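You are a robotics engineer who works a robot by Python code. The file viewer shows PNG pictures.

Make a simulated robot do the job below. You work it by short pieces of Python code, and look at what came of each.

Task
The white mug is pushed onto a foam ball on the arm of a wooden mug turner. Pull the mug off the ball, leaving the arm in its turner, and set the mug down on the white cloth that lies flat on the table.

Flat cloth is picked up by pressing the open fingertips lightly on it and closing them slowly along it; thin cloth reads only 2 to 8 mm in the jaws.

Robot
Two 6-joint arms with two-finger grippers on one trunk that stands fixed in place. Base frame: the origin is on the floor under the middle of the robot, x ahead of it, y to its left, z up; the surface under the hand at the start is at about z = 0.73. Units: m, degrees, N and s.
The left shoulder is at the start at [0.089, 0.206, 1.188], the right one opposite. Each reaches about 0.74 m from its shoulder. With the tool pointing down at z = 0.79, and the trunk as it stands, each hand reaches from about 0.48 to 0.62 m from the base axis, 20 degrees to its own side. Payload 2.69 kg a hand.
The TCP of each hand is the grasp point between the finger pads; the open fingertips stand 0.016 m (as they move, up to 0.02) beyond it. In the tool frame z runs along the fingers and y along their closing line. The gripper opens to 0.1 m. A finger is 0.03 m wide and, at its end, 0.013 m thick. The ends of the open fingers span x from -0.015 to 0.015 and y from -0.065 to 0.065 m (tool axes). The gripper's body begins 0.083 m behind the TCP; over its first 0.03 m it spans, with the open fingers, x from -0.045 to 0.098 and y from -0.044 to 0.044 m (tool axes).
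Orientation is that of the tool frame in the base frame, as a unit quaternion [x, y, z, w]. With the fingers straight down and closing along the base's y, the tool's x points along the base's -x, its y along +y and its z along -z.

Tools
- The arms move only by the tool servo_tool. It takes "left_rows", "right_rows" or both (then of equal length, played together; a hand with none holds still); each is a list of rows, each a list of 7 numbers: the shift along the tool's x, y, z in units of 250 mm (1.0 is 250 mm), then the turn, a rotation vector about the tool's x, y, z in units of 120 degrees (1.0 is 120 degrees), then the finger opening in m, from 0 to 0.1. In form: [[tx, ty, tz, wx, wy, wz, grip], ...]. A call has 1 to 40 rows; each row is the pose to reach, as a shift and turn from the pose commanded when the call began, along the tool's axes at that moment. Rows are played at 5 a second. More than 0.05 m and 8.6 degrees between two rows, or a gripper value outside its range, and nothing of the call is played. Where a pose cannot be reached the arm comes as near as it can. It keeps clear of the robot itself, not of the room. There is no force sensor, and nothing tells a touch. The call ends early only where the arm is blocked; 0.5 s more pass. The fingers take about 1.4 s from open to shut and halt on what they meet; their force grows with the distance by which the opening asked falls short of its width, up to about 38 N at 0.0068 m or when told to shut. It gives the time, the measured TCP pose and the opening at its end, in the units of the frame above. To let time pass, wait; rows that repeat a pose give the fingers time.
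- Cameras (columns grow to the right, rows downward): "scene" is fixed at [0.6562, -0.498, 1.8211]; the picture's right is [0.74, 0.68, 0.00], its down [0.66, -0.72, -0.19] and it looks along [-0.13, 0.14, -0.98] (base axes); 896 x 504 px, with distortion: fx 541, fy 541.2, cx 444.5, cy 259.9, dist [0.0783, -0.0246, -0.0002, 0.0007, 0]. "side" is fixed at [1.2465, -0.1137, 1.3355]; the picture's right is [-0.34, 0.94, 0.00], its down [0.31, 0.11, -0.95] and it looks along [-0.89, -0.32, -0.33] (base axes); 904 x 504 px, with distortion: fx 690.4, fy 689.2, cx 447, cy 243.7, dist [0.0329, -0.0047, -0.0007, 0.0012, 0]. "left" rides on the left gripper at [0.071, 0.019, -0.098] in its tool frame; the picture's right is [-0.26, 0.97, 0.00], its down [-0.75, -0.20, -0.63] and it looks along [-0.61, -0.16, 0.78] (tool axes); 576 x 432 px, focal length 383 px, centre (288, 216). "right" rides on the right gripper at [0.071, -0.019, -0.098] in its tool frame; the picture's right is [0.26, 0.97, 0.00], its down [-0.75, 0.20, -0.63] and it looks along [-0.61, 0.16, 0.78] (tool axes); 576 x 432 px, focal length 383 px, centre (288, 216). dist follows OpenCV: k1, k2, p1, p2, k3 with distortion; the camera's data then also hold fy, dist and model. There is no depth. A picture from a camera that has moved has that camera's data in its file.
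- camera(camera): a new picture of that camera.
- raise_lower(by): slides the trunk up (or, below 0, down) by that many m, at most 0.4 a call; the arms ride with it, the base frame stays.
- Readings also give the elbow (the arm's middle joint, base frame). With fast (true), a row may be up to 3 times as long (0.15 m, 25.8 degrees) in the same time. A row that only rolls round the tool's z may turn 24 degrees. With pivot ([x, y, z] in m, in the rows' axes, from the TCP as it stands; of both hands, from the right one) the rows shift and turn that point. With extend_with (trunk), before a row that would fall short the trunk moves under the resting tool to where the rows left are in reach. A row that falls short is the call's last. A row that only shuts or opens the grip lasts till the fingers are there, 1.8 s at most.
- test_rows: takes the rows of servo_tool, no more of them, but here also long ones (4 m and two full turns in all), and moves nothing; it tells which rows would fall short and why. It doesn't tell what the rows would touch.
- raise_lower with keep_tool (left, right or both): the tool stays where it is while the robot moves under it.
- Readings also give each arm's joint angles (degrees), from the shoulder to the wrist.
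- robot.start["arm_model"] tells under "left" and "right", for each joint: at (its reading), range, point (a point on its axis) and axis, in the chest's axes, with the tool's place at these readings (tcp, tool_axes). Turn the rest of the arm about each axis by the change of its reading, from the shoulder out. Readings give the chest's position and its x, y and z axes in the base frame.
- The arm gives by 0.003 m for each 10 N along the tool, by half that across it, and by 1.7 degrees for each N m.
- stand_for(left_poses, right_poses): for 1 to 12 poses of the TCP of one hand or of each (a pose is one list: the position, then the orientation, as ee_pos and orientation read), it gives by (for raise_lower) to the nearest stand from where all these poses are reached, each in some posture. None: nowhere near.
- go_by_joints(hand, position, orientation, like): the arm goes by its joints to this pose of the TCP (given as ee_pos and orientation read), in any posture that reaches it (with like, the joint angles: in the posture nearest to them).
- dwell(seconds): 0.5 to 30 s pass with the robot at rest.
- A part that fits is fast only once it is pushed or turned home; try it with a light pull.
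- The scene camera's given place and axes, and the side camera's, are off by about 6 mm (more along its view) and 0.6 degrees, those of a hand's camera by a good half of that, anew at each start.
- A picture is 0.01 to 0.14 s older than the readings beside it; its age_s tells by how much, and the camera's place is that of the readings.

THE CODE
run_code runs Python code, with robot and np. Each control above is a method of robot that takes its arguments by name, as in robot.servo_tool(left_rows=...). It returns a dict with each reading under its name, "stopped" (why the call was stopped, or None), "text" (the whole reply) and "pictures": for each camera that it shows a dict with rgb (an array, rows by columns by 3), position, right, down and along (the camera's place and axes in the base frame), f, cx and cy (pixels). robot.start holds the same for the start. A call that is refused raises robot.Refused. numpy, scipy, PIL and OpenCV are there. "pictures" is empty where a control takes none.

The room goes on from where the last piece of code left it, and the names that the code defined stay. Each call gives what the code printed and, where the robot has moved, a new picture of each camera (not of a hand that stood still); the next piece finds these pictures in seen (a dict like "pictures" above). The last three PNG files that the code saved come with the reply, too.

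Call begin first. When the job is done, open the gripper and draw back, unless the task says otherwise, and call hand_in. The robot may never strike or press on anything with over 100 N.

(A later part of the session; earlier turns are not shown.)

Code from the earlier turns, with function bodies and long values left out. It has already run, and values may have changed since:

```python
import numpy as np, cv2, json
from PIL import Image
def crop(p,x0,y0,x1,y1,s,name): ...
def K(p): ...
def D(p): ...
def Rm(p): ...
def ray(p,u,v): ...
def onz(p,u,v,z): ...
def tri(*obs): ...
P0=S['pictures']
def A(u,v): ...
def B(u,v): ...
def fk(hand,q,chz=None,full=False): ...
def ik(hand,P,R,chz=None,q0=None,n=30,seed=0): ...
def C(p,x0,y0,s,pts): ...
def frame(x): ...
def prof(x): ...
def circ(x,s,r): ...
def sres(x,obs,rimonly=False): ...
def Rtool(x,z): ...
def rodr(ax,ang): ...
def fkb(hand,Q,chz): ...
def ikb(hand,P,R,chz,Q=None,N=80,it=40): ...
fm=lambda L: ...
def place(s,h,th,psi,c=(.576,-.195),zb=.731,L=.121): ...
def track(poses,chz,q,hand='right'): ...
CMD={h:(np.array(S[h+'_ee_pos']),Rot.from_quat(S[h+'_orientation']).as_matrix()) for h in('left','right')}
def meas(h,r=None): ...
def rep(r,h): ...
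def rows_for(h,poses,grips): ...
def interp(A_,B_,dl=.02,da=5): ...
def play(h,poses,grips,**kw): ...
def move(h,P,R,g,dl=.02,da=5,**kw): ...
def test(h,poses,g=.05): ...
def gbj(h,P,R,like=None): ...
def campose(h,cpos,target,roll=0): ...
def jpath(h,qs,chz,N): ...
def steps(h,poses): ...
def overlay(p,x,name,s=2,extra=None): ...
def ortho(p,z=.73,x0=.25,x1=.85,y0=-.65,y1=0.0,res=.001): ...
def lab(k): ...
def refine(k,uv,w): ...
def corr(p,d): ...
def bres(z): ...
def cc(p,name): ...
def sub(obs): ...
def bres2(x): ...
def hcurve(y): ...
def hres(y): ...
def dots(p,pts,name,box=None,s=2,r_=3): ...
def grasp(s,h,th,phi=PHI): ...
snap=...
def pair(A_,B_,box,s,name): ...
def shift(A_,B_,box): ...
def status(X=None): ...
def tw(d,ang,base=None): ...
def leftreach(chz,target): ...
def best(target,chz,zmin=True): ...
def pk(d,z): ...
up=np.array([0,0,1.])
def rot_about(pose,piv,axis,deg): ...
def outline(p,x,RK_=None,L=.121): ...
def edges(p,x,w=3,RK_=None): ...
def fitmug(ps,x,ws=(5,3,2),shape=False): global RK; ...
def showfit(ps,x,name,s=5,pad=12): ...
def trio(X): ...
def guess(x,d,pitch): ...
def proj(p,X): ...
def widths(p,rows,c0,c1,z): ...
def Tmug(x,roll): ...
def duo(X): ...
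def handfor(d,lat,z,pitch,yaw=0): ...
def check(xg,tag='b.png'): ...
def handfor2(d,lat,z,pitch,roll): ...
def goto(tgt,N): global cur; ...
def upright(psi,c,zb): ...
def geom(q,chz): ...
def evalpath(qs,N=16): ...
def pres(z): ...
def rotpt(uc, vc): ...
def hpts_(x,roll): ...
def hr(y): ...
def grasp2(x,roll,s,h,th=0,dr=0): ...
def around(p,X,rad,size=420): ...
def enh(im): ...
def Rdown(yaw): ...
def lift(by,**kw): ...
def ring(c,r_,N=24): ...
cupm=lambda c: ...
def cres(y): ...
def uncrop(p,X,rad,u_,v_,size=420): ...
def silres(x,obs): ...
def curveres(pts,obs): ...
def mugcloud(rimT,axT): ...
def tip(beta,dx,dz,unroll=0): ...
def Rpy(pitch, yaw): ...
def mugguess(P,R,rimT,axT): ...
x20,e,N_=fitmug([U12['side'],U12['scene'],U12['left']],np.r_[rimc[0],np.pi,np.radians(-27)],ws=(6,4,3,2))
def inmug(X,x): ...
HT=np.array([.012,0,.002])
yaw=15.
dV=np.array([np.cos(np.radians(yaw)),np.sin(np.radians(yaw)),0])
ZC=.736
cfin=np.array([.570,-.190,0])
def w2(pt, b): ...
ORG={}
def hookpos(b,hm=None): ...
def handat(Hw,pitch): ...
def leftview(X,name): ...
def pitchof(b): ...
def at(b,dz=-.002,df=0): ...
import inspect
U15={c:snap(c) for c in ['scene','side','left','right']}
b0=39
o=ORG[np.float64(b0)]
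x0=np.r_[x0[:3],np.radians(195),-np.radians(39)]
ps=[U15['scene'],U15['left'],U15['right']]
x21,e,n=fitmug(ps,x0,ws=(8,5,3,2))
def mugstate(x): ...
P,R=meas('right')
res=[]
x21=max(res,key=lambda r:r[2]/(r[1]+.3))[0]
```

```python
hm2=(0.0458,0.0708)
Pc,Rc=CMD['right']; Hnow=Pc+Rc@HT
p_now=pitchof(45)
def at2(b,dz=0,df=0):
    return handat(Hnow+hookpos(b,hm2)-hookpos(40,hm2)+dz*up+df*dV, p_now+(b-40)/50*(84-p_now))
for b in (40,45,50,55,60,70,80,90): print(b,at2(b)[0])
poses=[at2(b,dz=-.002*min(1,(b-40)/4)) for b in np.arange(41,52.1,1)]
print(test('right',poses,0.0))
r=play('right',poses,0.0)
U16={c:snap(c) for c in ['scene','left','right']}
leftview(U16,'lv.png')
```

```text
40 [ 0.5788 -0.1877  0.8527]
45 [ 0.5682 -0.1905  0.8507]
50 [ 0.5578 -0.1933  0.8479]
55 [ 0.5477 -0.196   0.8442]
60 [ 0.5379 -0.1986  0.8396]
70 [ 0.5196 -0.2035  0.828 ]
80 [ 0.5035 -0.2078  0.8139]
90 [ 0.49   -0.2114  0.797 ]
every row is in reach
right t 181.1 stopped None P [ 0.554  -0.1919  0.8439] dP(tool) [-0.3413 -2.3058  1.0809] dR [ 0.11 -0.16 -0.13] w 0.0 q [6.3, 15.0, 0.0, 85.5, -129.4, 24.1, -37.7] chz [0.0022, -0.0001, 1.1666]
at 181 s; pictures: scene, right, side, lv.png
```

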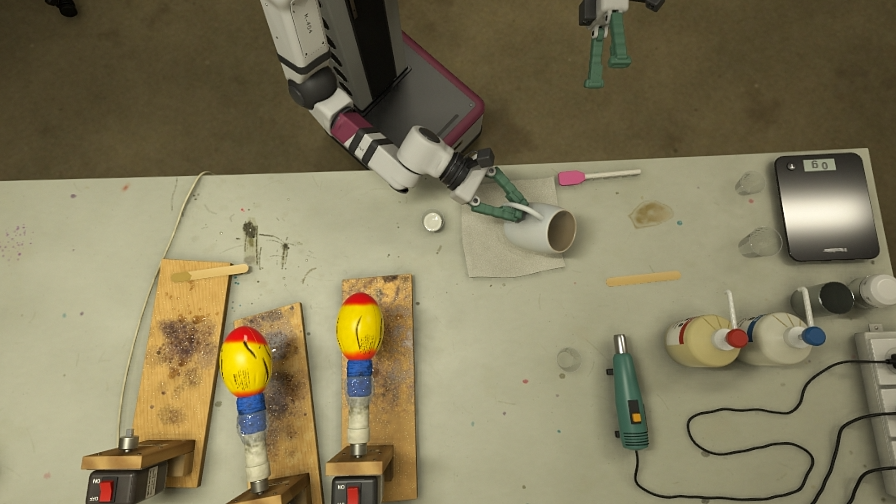

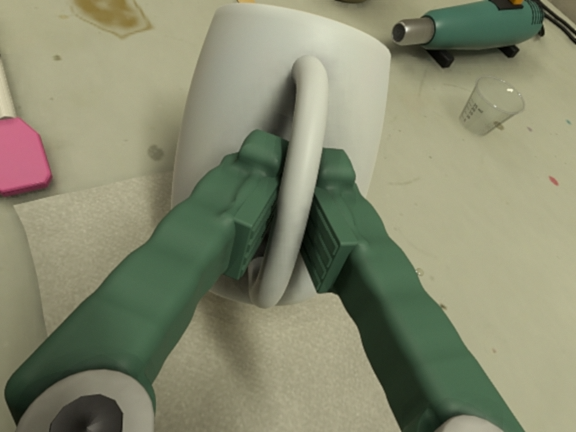

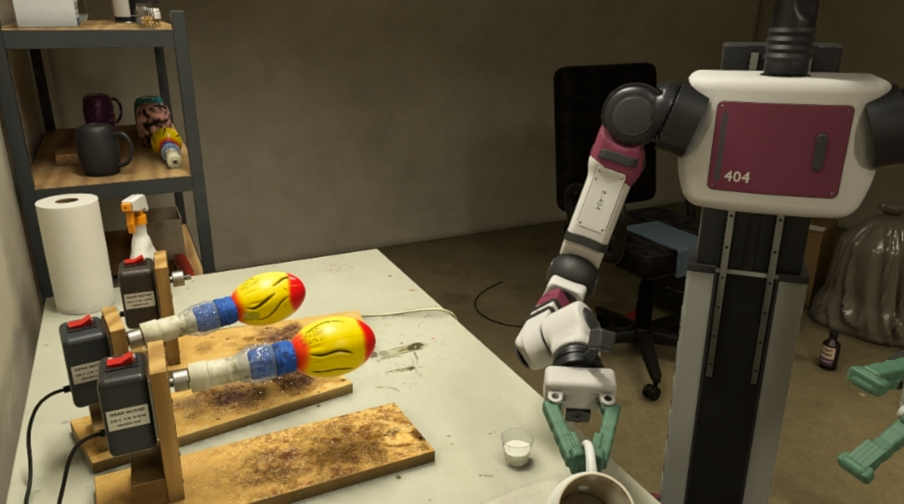

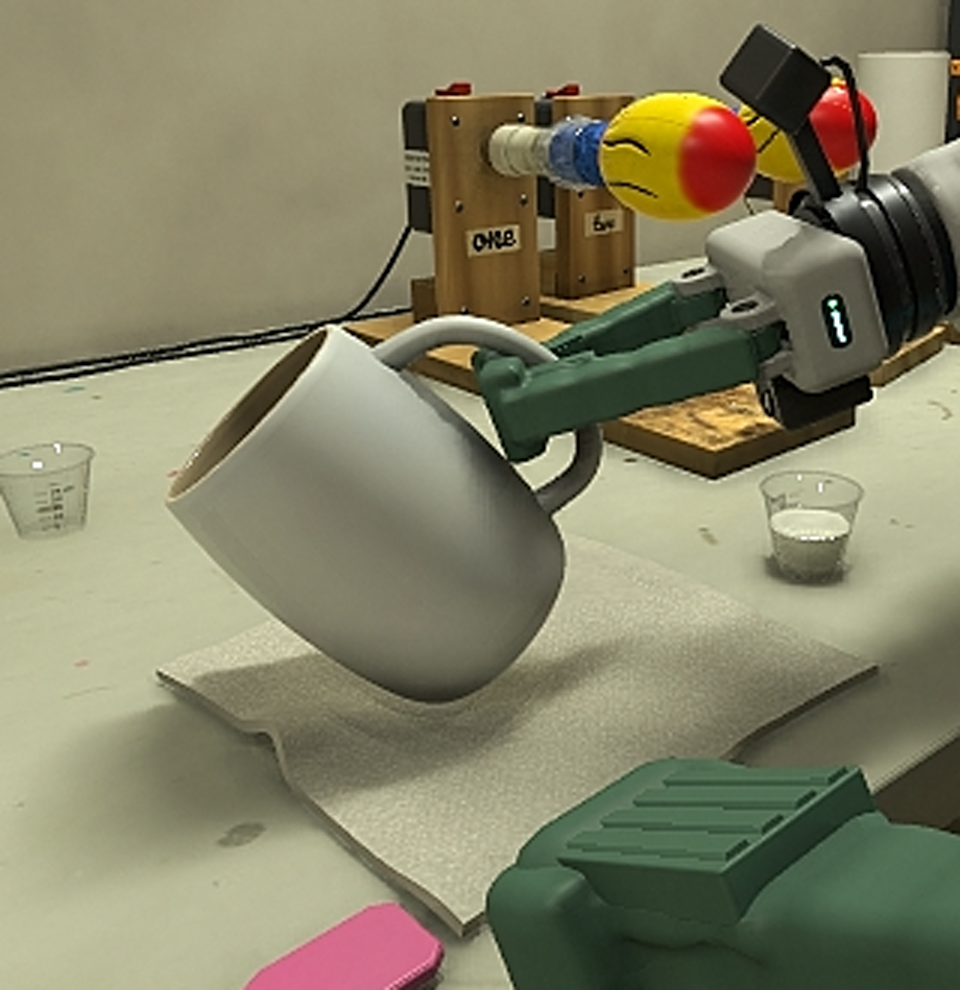

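```python
def refit(U,x,bs,dfs=(0,)):
    ps=[U['scene'],U['left'],U['right']]; res=[]
    b0=np.clip(round(-np.degrees(x[4])*2)/2,20,90)
    for b in bs:
      for df in dfs:
        o=ORG[np.float64(b)]-ORG[np.float64(b0)]
        xx=np.r_[x[:3]+(o[0]+df)*dV+o[1]*up,x[3],-np.radians(b)]
        res.append(fitmug(ps,xx,ws=(5,3,2)))
    for r in res: print(r[0][:3],np.degrees(r[0][3:]).round(1),round(r[1],2),r[2])
    xb=max(res,key=lambda r:r[2]/(r[1]+.3))[0]; showfit(ps,xb,'fit.png'); mugstate(xb)
    P,R=meas('right'); print('hook in mug',inmug(P+R@HT,xb),'tips',inmug(np.array([P+R@[.015,0,.018],P+R@[-.015,0,.018]]),xb))
    return xb
x22=refit(U16,x21,(46,48,50),(0,-.003))
```

```text
[ 0.6488 -0.1662  0.846 ] [196.1 -45.9] 0.58 117
[ 0.6474 -0.1676  0.8457] [194.3 -47.2] 0.47 121
[ 0.6474 -0.1676  0.8457] [194.3 -47.1] 0.48 121
[ 0.6474 -0.1676  0.8457] [194.3 -47.1] 0.49 121
[ 0.6474 -0.1675  0.8457] [194.4 -47.1] 0.5 122
[ 0.6473 -0.1675  0.8458] [194.4 -47.1] 0.48 120
b 47.2 yaw 14.3  final centre if rolled [ 0.5588 -0.1902]  contact z 0.7337  base centre [ 0.5676 -0.1879  0.757 ]
hook in mug [[0.0552 0.0004 0.0727]] tips [[0.0457 0.0001 0.0595]
 [0.0729 0.0003 0.0468]]
at 181 s; pictures: fit.png
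```

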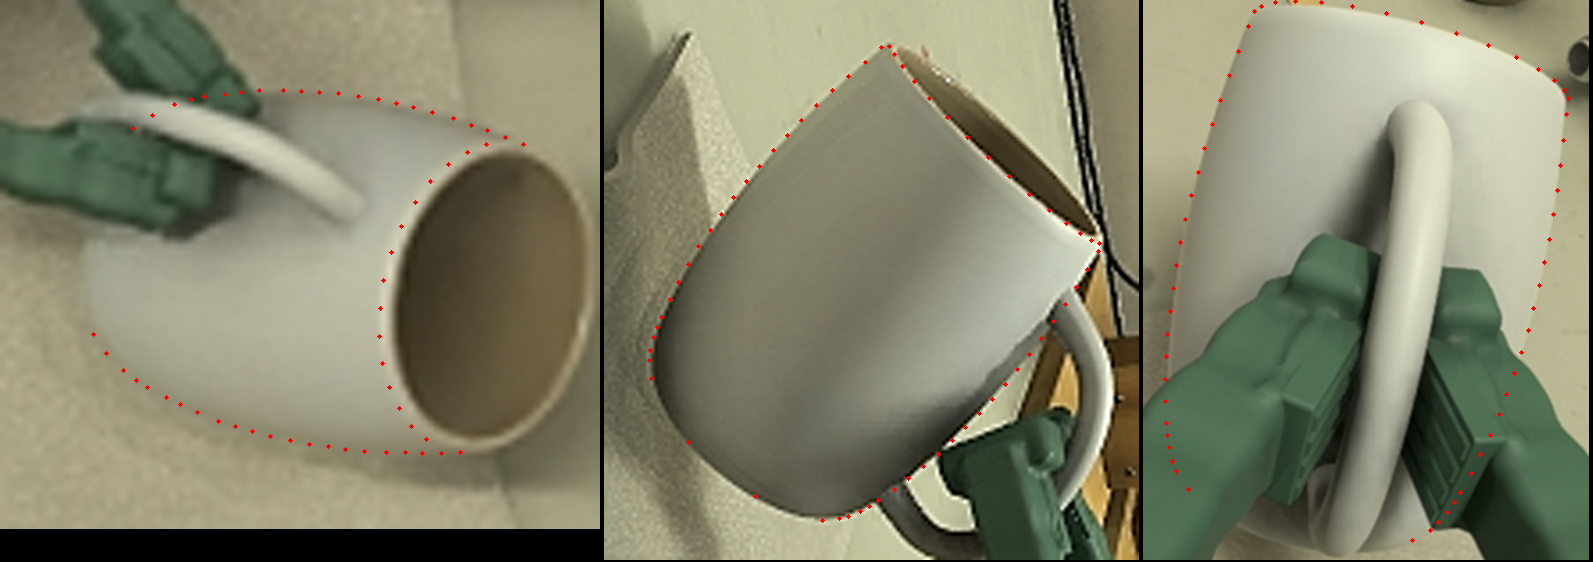

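```python
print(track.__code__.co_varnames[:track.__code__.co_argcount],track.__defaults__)
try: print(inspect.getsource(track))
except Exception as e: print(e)
Pc,Rc=CMD['right']; Hnow=Pc+Rc@HT; p_now=np.degrees(np.arccos(-Rc[2,2])); b_now=47.0; hm3=(0.0552,0.0727)
def at3(b,pf=74,dz=0,df=0):
    return handat(Hnow+hookpos(b,hm3)-hookpos(b_now,hm3)+dz*up+df*dV, p_now+(b-b_now)/(90-b_now)*(pf-p_now))
print(p_now)
for pf in (68,72,76):
    poses=[at3(b,pf) for b in np.arange(48,90.1,1.5)]
    print(pf,poses[-1][0],test('right',poses,0.0))
```

```text
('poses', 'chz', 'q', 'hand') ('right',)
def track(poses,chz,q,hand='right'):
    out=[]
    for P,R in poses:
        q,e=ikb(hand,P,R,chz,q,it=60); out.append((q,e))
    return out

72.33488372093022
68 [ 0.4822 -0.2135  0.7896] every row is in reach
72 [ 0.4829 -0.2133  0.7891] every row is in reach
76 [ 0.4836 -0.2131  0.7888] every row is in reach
at 181 s; pictures: scene, side
```

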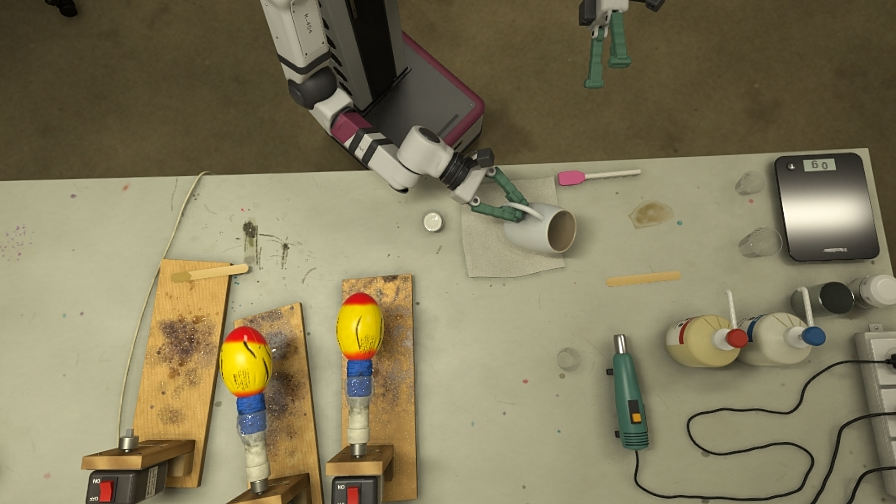

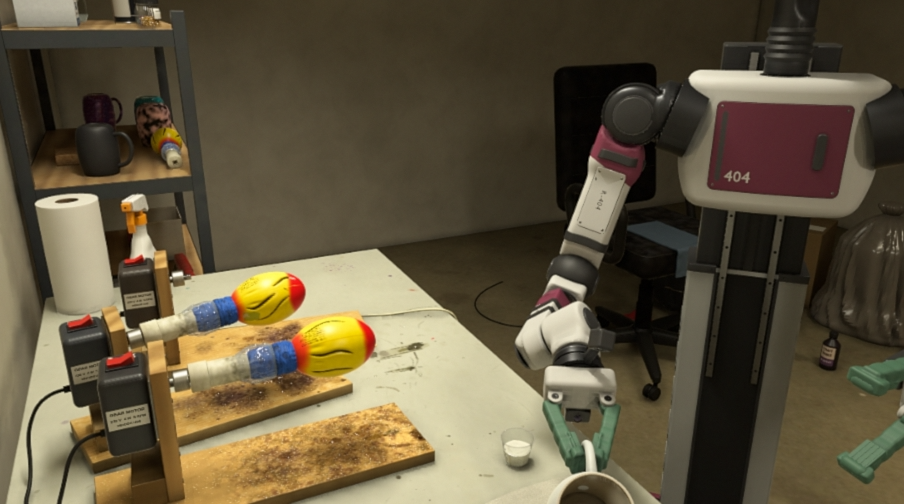

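```python
q0=np.array([6.3, 15.0, 0.0, 85.5, -129.4, 24.1, -37.7])
for pf in (62,68,72,76):
    bs=np.arange(48,90.1,3)
    T=track([at3(b,pf) for b in bs],1.1666,q0)
    print(pf)
    for b,(q,e) in list(zip(bs,T))[::2]: print('  ',b,np.round(q,1),np.round(e,4))
```

```text
Traceback (most recent call last):
  File "code91", line 4, in <module>
    T=track([at3(b,pf) for b in bs],1.1666,q0)
  File "code8", line 6, in track
    q,e=ikb(hand,P,R,chz,q,it=60); out.append((q,e))
        ~~~^^^^^^^^^^^^^^^^^^^^^^
  File "code6", line 25, in ikb
    Q=np.clip(Q+np.degrees(np.clip(dq,-.5,.5)),lo,hi)
              ~^~~~~~~~~~~~~~~~~~~~~~~~~~~~~~~
ValueError: operands could not be broadcast together with shapes (1,7) (1,6)
at 181 s; pictures: none, as the robot has not moved
```

```python
q0=np.array([6.3, 15.0, 85.5, -129.4, 24.1, -37.7])
for pf in (62,68,72,76):
    bs=np.arange(48,90.1,3)
    T=track([at3(b,pf) for b in bs],1.1666,q0)
    print(pf)
    for b,(q,e) in list(zip(bs,T))[::2]: print('  ',b,np.round(q,1),np.round(e,4))
```

```text
62
   48.0 [   5.8   15.4   86.  -129.4   24.2  -37.2] 0.0
   54.0 [   3.9   16.3   88.8 -131.8   26.   -34. ] 0.0
   60.0 [   2.    17.    91.  -133.2   27.4  -32. ] 0.0
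   66.0 [   0.2   17.5   92.5 -134.    28.4  -30.9] 0.0
   72.0 [  -1.3   17.9   93.5 -134.5   29.3  -30.3] 0.0
   78.0 [  -2.8   18.1   94.1 -134.8   29.9  -30.3] 0.0
   84.0 [  -4.    18.1   94.1 -134.7   30.3  -30.7] 0.0
   90.0 [  -5.    18.    93.6 -134.5   30.4  -31.5] 0.0
68
   48.0 [   5.8   15.4   85.9 -129.    23.9  -37.7] 0.0
   54.0 [   3.6   15.7   87.8 -128.9   24.3  -37.5] 0.0
   60.0 [   1.5   15.9   89.1 -128.1   24.3  -38.3] 0.0
   66.0 [  -0.5   15.9   89.7 -126.7   24.   -40.1] 0.0
   72.0 [  -2.3   15.7   89.9 -124.8   23.5  -42.6] 0.0
   78.0 [  -4.    15.3   89.5 -122.2   22.9  -46. ] 0.0
   84.0 [  -5.4   14.7   88.6 -119.1   22.1  -50.3] 0.0
   90.0 [  -6.6   13.9   87.2 -115.3   21.3  -55.4] 0.0
72
   48.0 [   5.8   15.3   85.8 -128.7   23.8  -38.1] 0.0
   54.0 [   3.4   15.3   87.1 -126.8   23.3  -40.2] 0.0
   60.0 [   1.2   15.    87.7 -123.9   22.4  -43.6] 0.0
   66.0 [  -0.9   14.5   87.6 -119.9   21.4  -48.5] 0.0
   72.0 [  -2.9   13.6   87.1 -115.    20.3  -54.7] 0.0
   78.0 [  -4.6   12.5   86.1 -109.2   19.4  -62.1] 0.0
   84.0 [  -6.1   11.1   84.7 -102.6   18.6  -70.5] 0.0
   90.0 [ -7.2   9.6  82.9 -95.6  18.1 -79.6] 0.0
76
   48.0 [   5.7   15.2   85.7 -128.4   23.6  -38.4] 0.0
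   54.0 [   3.3   14.8   86.3 -124.4   22.2  -43.1] 0.0
   60.0 [   0.9   14.    86.2 -118.8   20.6  -49.8] 0.0
   66.0 [  -1.3   12.7   85.5 -111.6   19.1  -58.8] 0.0
   72.0 [  -3.3   11.    84.5 -103.1   18.   -69.3] 0.0
   78.0 [ -5.    9.2  83.2 -94.2  17.5 -80.5] 0.0
   84.0 [ -6.3   7.4  81.7 -85.2  17.4 -91.6] 0.0
   90.0 [  -7.4    5.8   79.9  -76.6   17.8 -102.2] 0.0
at 181 s; pictures: none, as the robot has not moved
```

```python
def at4(b,dz=0,df=0):
    pit=np.interp(b,[47,56,68,80,90],[p_now,69.5,70,73.5,77])
    hm=(np.interp(b,[47,60,90],[0.0552,0.0552,0.050]),np.interp(b,[47,58,70,90],[0.0727,0.0715,0.069,0.068]))
    return handat(Hnow+hookpos(b,hm)-hookpos(b_now,hm3)+dz*up+df*dV, pit)
poses=[at4(b) for b in np.arange(48,62.1,1)]
print(test('right',poses,0.0))
r=play('right',poses,0.0)
U17={c:snap(c) for c in ['scene','left','right']}
leftview(U17,'lv.png')
x23=refit(U17,x22,(58,61,64,67),(0,))
```

```text
every row is in reach
right t 184.4 stopped None P [ 0.5258 -0.2016  0.8309] dP(tool) [ 0.245  -0.2351 -0.2662] dR [ 0.09  0.19 -0.09] w 0.0 q [1.5, 16.3, 0.0, 89.8, -130.5, 25.7, -35.7] chz [0.0014, 0.0001, 1.166]
[ 0.6258 -0.174   0.8559] [194.6 -58.1] 0.74 44
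[ 0.6229 -0.1792  0.8534] [191.2 -57.8] 0.59 51
[ 0.6204 -0.1819  0.8494] [185.5 -55.3] 0.41 61
[ 0.5992 -0.1777  0.8614] [198.8 -69.7] 0.49 120
b 69.7 yaw 18.8  final centre if rolled [ 0.5572 -0.192 ]  contact z 0.7370  base centre [ 0.5595 -0.1912  0.7479]
hook in mug [[ 0.0434 -0.0006  0.0599]] tips [[ 0.0403  0.0004  0.0439]
 [ 0.0703 -0.0002  0.0438]]
at 184 s; pictures: scene, right, side, lv.png, fit.png
```

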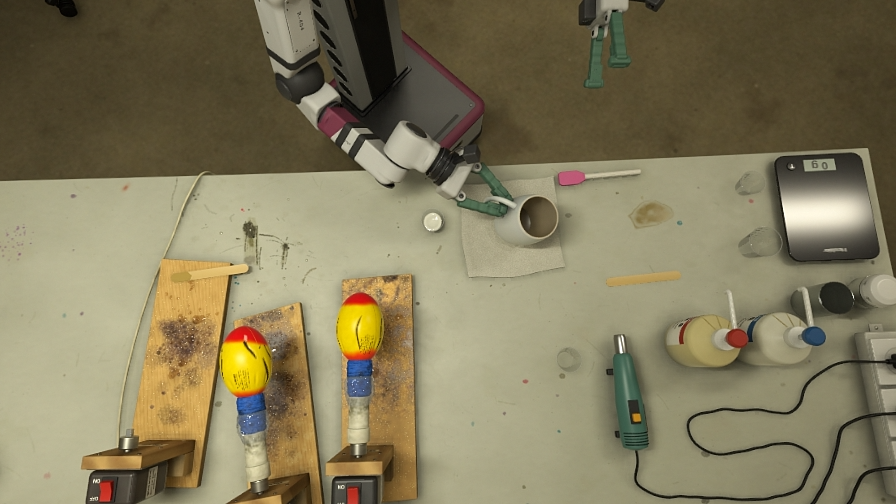

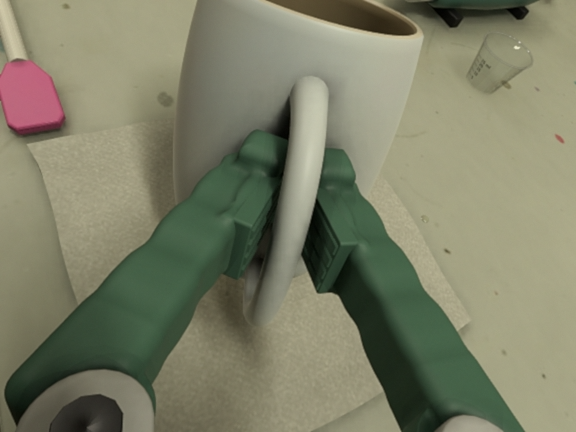

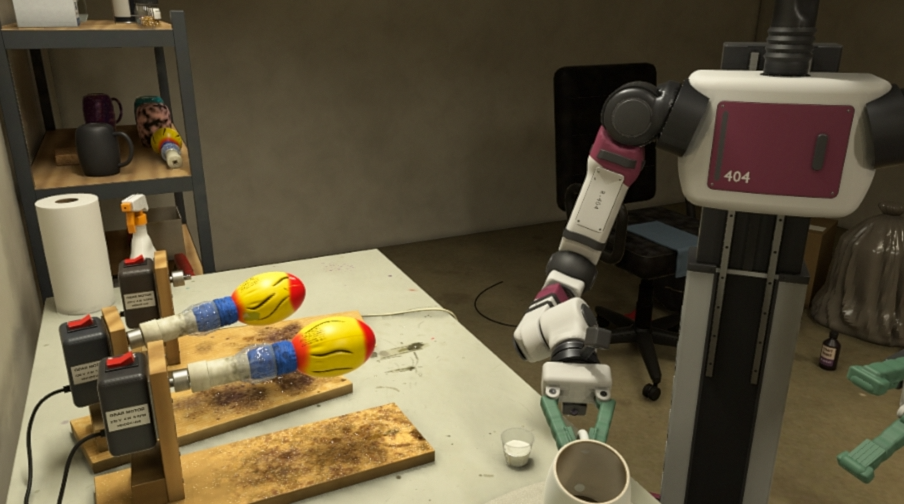

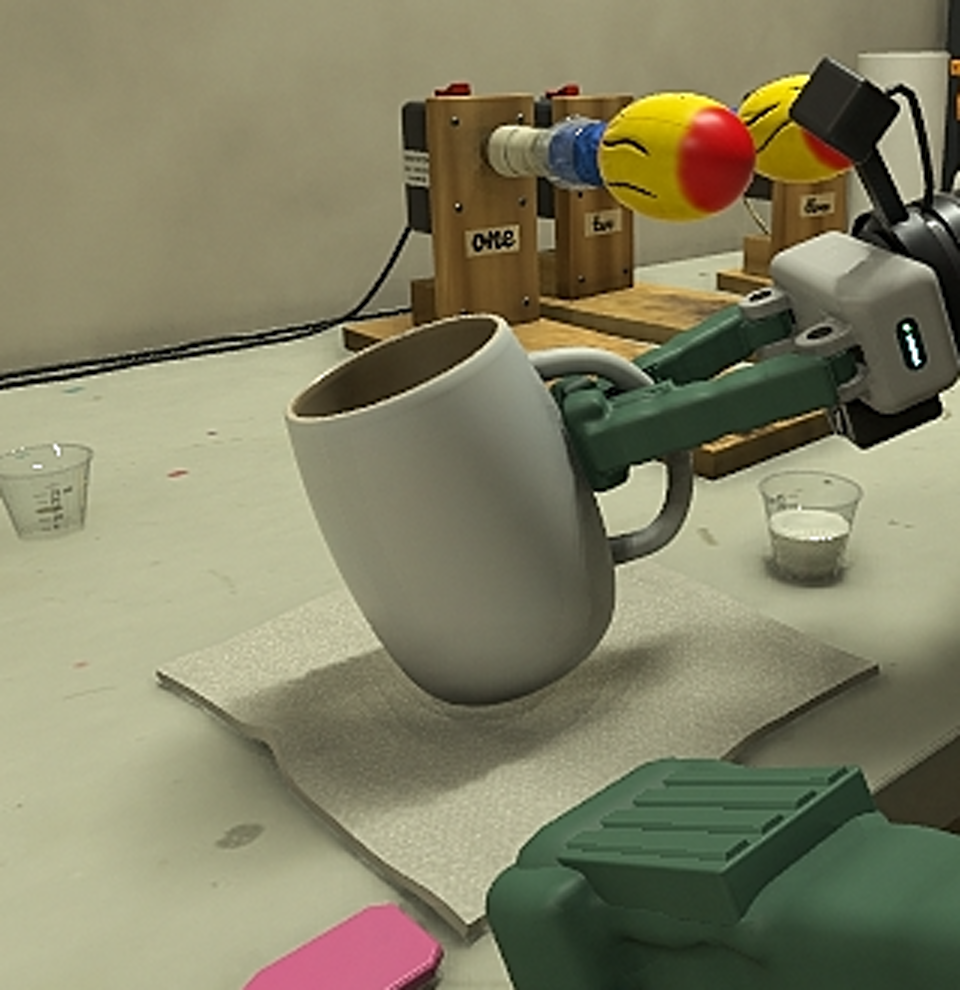

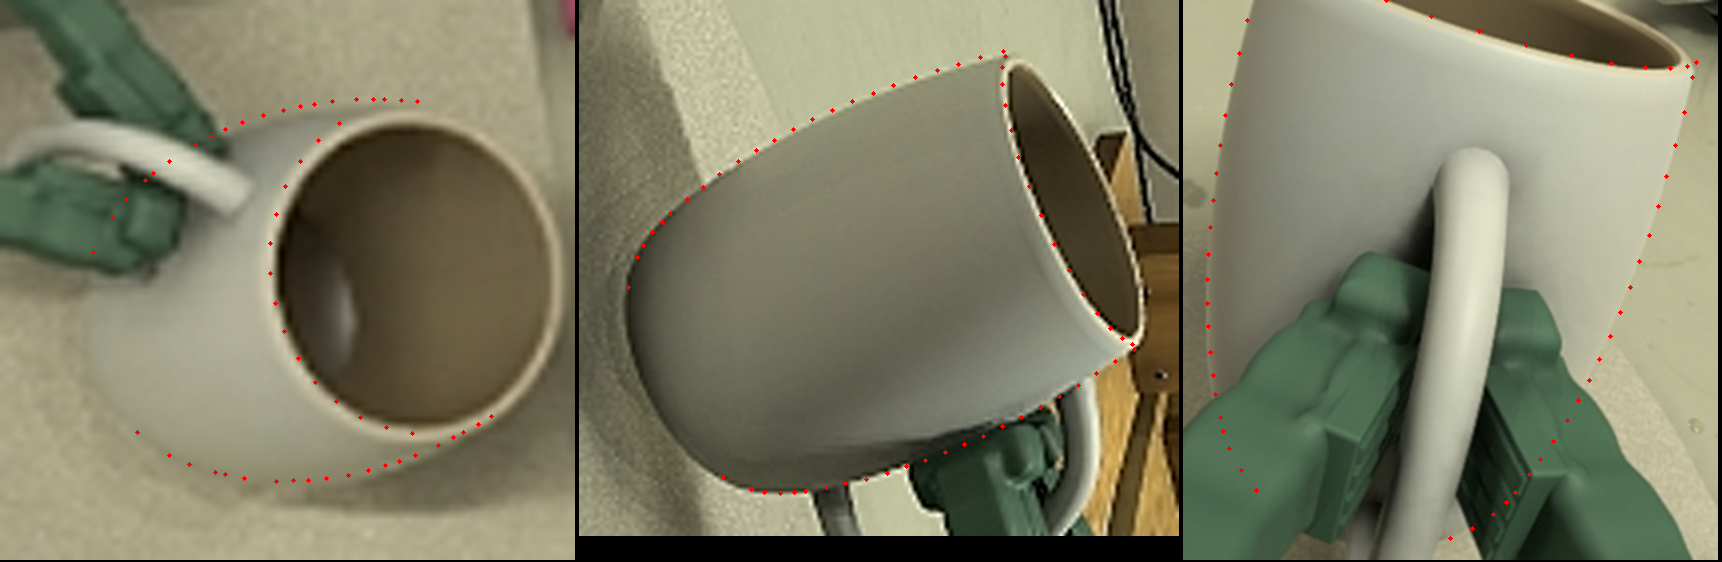

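```python
Pc,Rc=CMD['right']; Hnow=Pc+Rc@HT; p_now=np.degrees(np.arccos(-Rc[2,2])); hm4=(0.0434,0.0599)
def at5(b,df=0):
    pit=np.interp(b,[70,90],[p_now,76])
    return handat(Hnow+hookpos(b,hm4)-hookpos(70,hm4)+df*dV, pit)
poses=[at5(b) for b in np.arange(71,90.1,1)]+[at5(90,-.001*k) for k in range(1,5)]
print(poses[-1][0],test('right',poses,0.0))
r=play('right',poses,0.0)
U18={c:snap(c) for c in ['scene','left','right']}
leftview(U18,'lv.png')
```

```text
[ 0.4923 -0.2108  0.8033] every row is in reach
right t 189.7 stopped None P [ 0.4939 -0.2104  0.805 ] dP(tool) [2.0132 0.0088 1.1719] dR [-0.33 -0.35  0.04] w 0.0 q [-6.0, 7.6, 0.0, 82.2, -87.1, 17.2, -89.4] chz [0.0017, 0.0002, 1.166]
at 190 s; pictures: scene, right, side, lv.png
```

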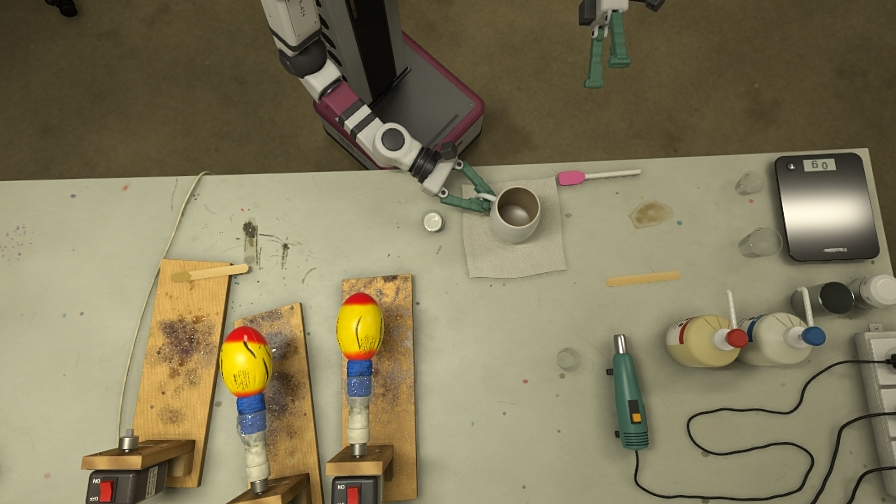

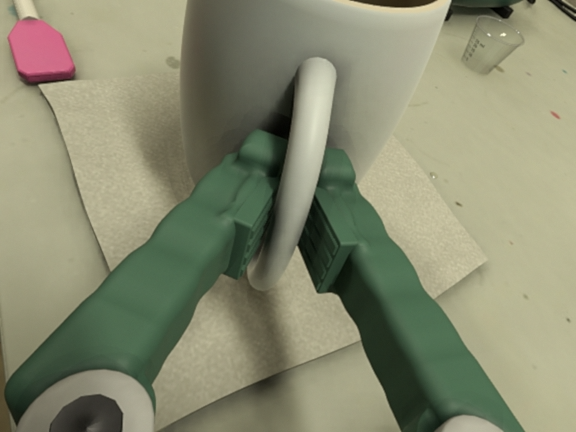

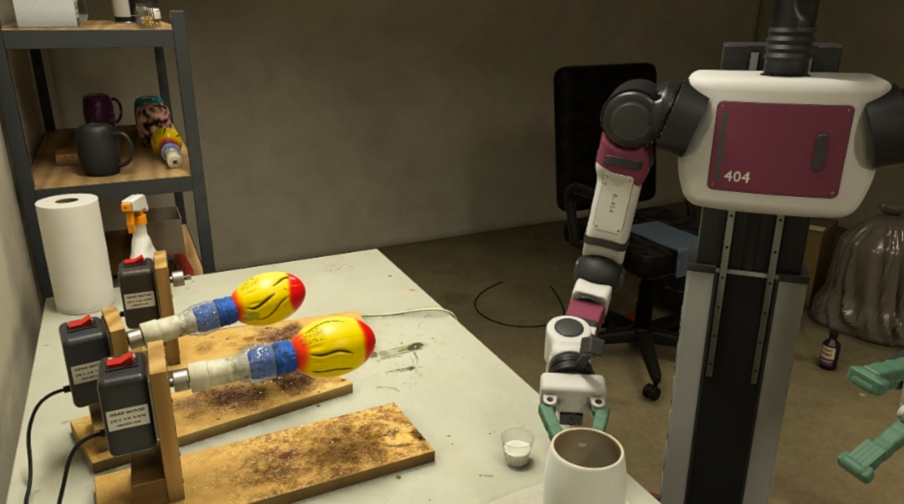

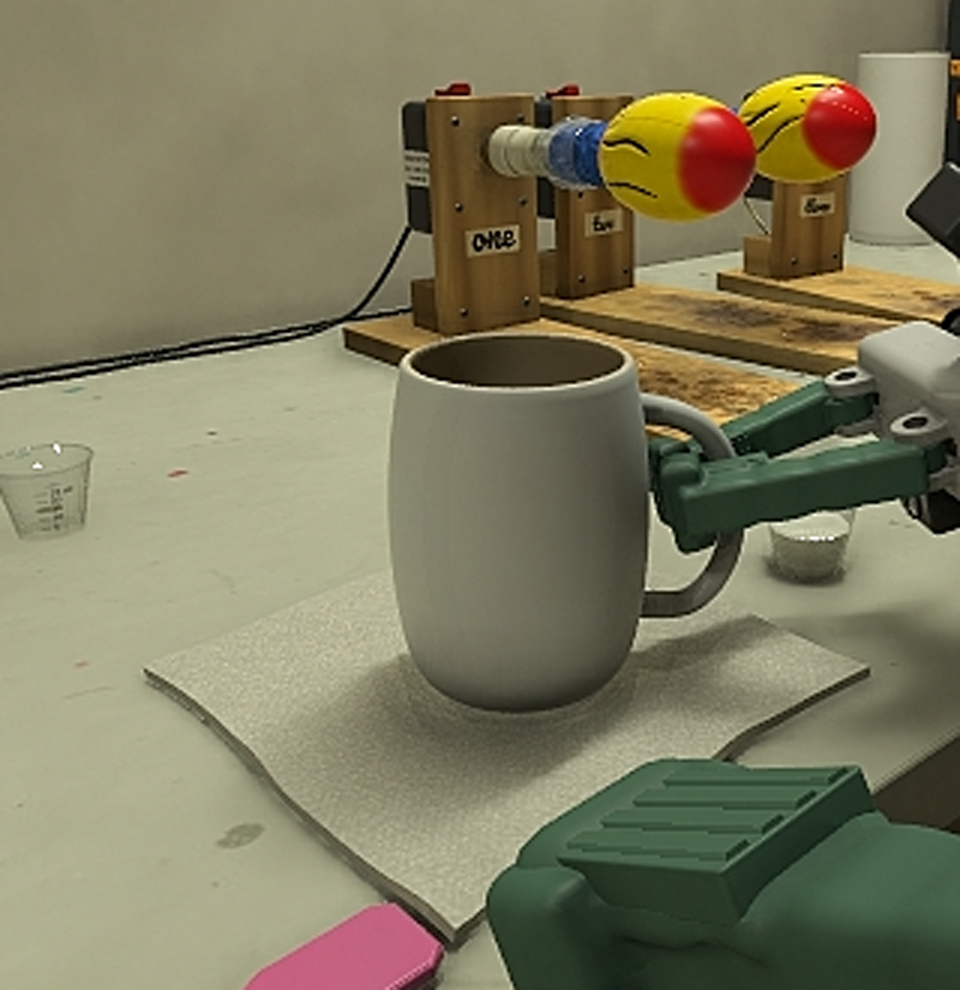

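```python
Pc,Rc=CMD['right']
r=play('right',[(Pc,Rc)]*6,[.008,.014,.02,.027,.035,.035])
U19={c:snap(c) for c in ['scene','left','right']}
leftview(U19,'lv0.png')
R2=Rpy(66,yaw)
P2=Pc-0.05*dV+0.022*up
poses=interp((Pc,Rc),(P2,R2),.008,2)
t=test('right',poses,0.035); print(t)
if 'fall short' not in t:
    r=play('right',poses,0.035)
U20={c:snap(c) for c in ['scene','left','right']}
leftview(U20,'lv.png')
```

```text
right t 191.6 stopped None P [ 0.4925 -0.21    0.8046] dP(tool) [ 1.323 -0.74   0.057] dR [-0.07 -0.06  0.22] w 0.0353 q [-6.0, 7.2, 0.0, 81.9, -85.4, 17.2, -91.3] chz [0.0016, 0.0002, 1.166]
every row is in reach
right t 193.5 stopped None P [ 0.4459 -0.2244  0.8251] dP(tool) [0.4553 1.1084 1.5884] dR [ 0.08 -0.04 -0.15] w 0.0353 q [-12.5, 22.3, 0.0, 105.2, -132.8, 29.0, -27.7] chz [0.0014, -0.0, 1.166]
at 193 s; pictures: scene, right, side, lv0.png, lv.png
```

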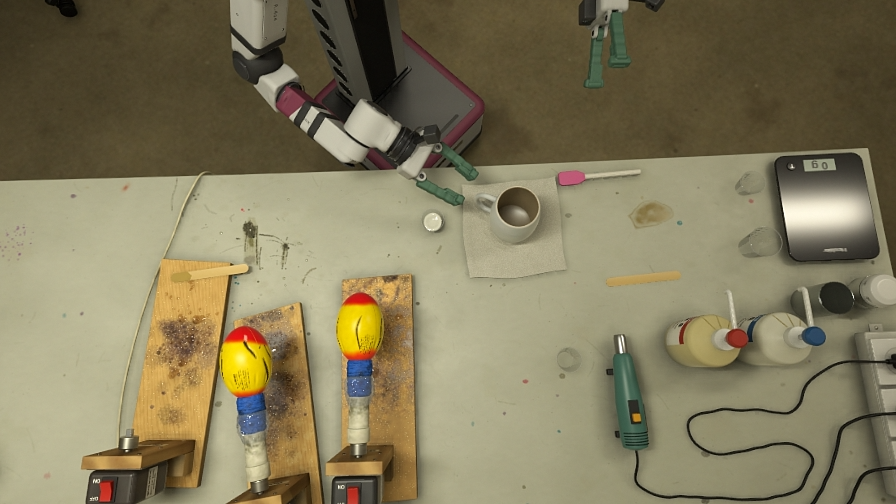

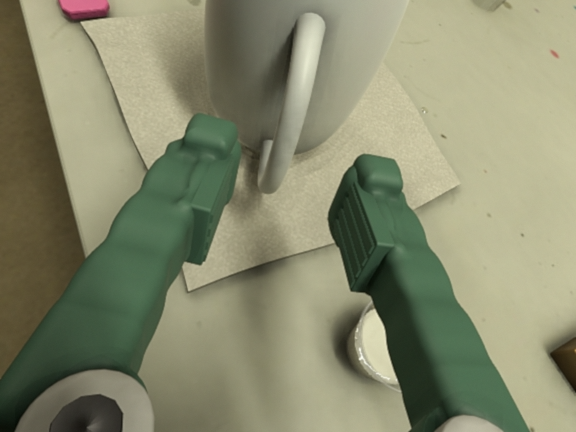

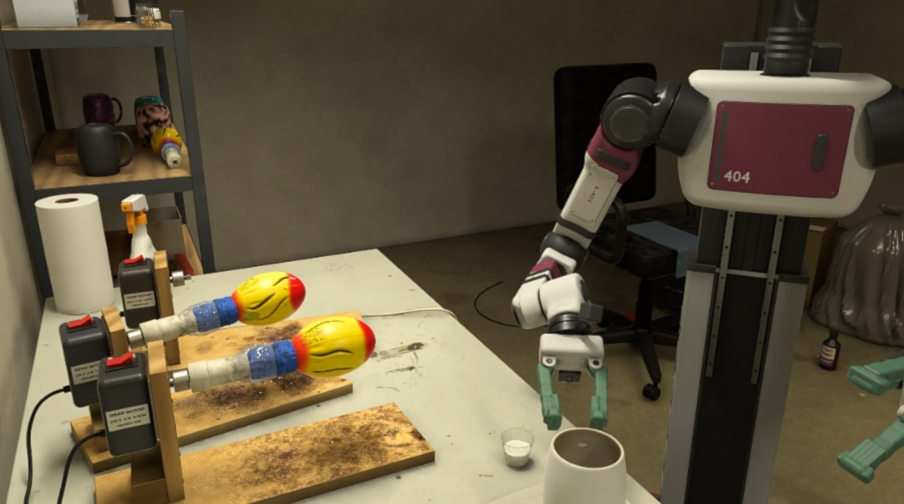

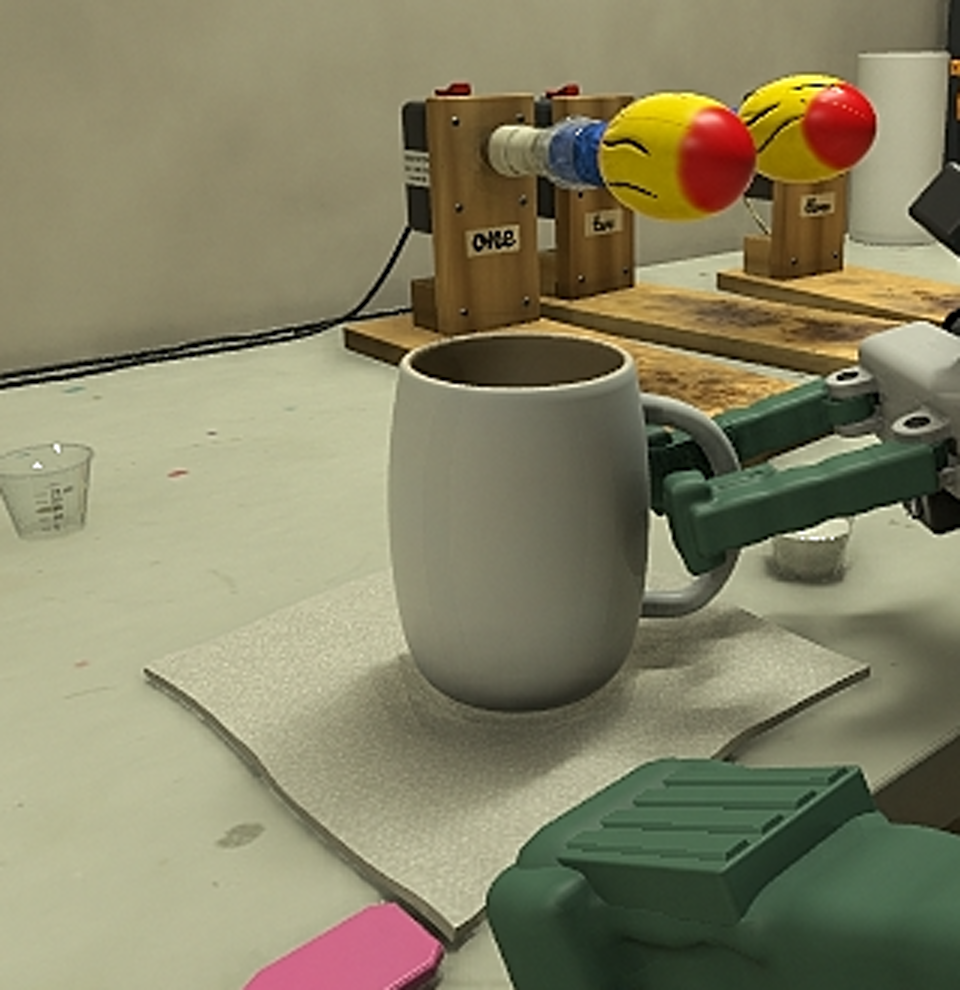

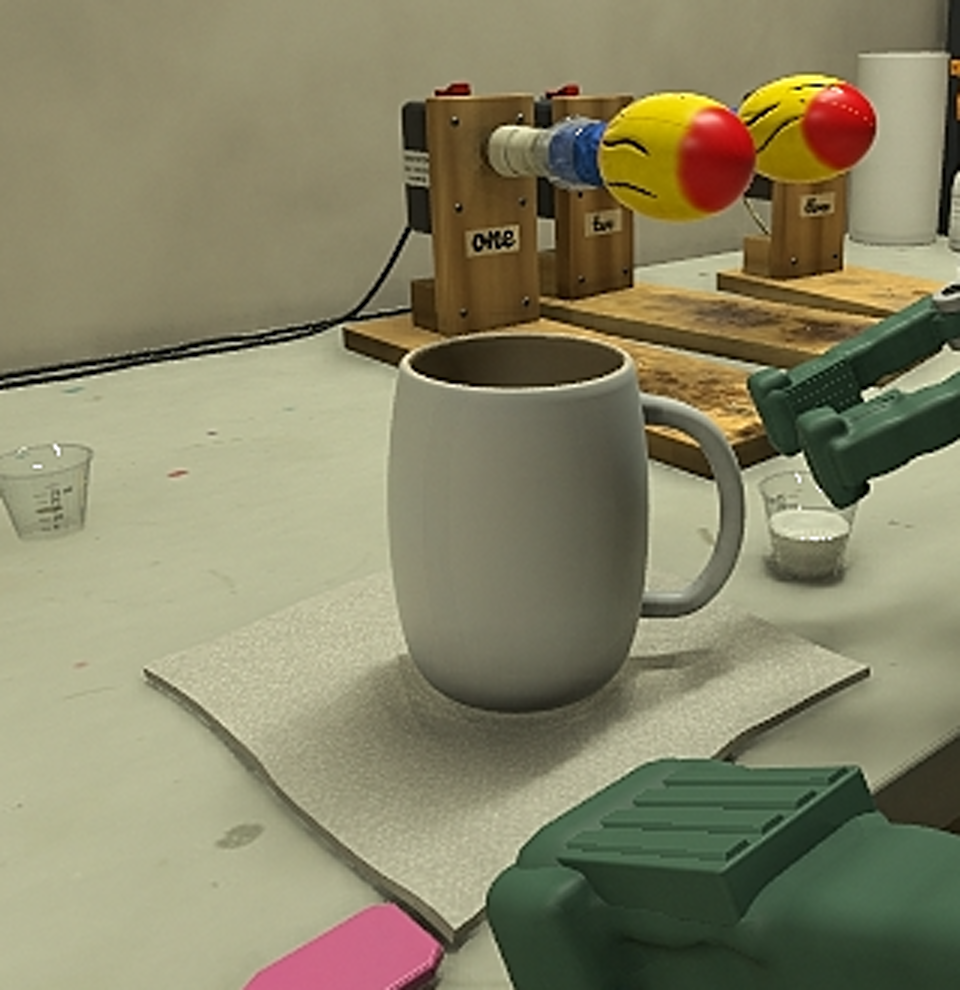

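```python
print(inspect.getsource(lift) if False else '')
r=lift(0.20)
U21={c:snap(c) for c in ['scene','side','left','right']}
print(type(P0), list(P0.keys()) if isinstance(P0,dict) else None)
def cr(p,box,k): 
    x0,y0,x1,y1=box; return cv2.resize(np.asarray(p['rgb'])[y0:y1,x0:x1].copy(),None,fx=k,fy=k,interpolation=cv2.INTER_CUBIC)
Image.fromarray(np.hstack([cr(P0['scene'],(300,260,440,504),4),cr(U21['scene'],(300,260,440,504),4)])).save('a.png')
Image.fromarray(np.vstack([cr(P0['side'],(90,290,420,430),4),cr(U21['side'],(90,290,420,430),4)])).save('b.png')
```

```text
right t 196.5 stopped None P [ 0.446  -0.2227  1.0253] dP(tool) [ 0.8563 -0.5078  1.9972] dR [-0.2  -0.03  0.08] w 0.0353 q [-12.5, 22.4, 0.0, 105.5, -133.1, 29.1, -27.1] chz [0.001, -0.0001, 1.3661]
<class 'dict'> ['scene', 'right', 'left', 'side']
at 196 s; pictures: scene, right, left, side, a.png, b.png
```

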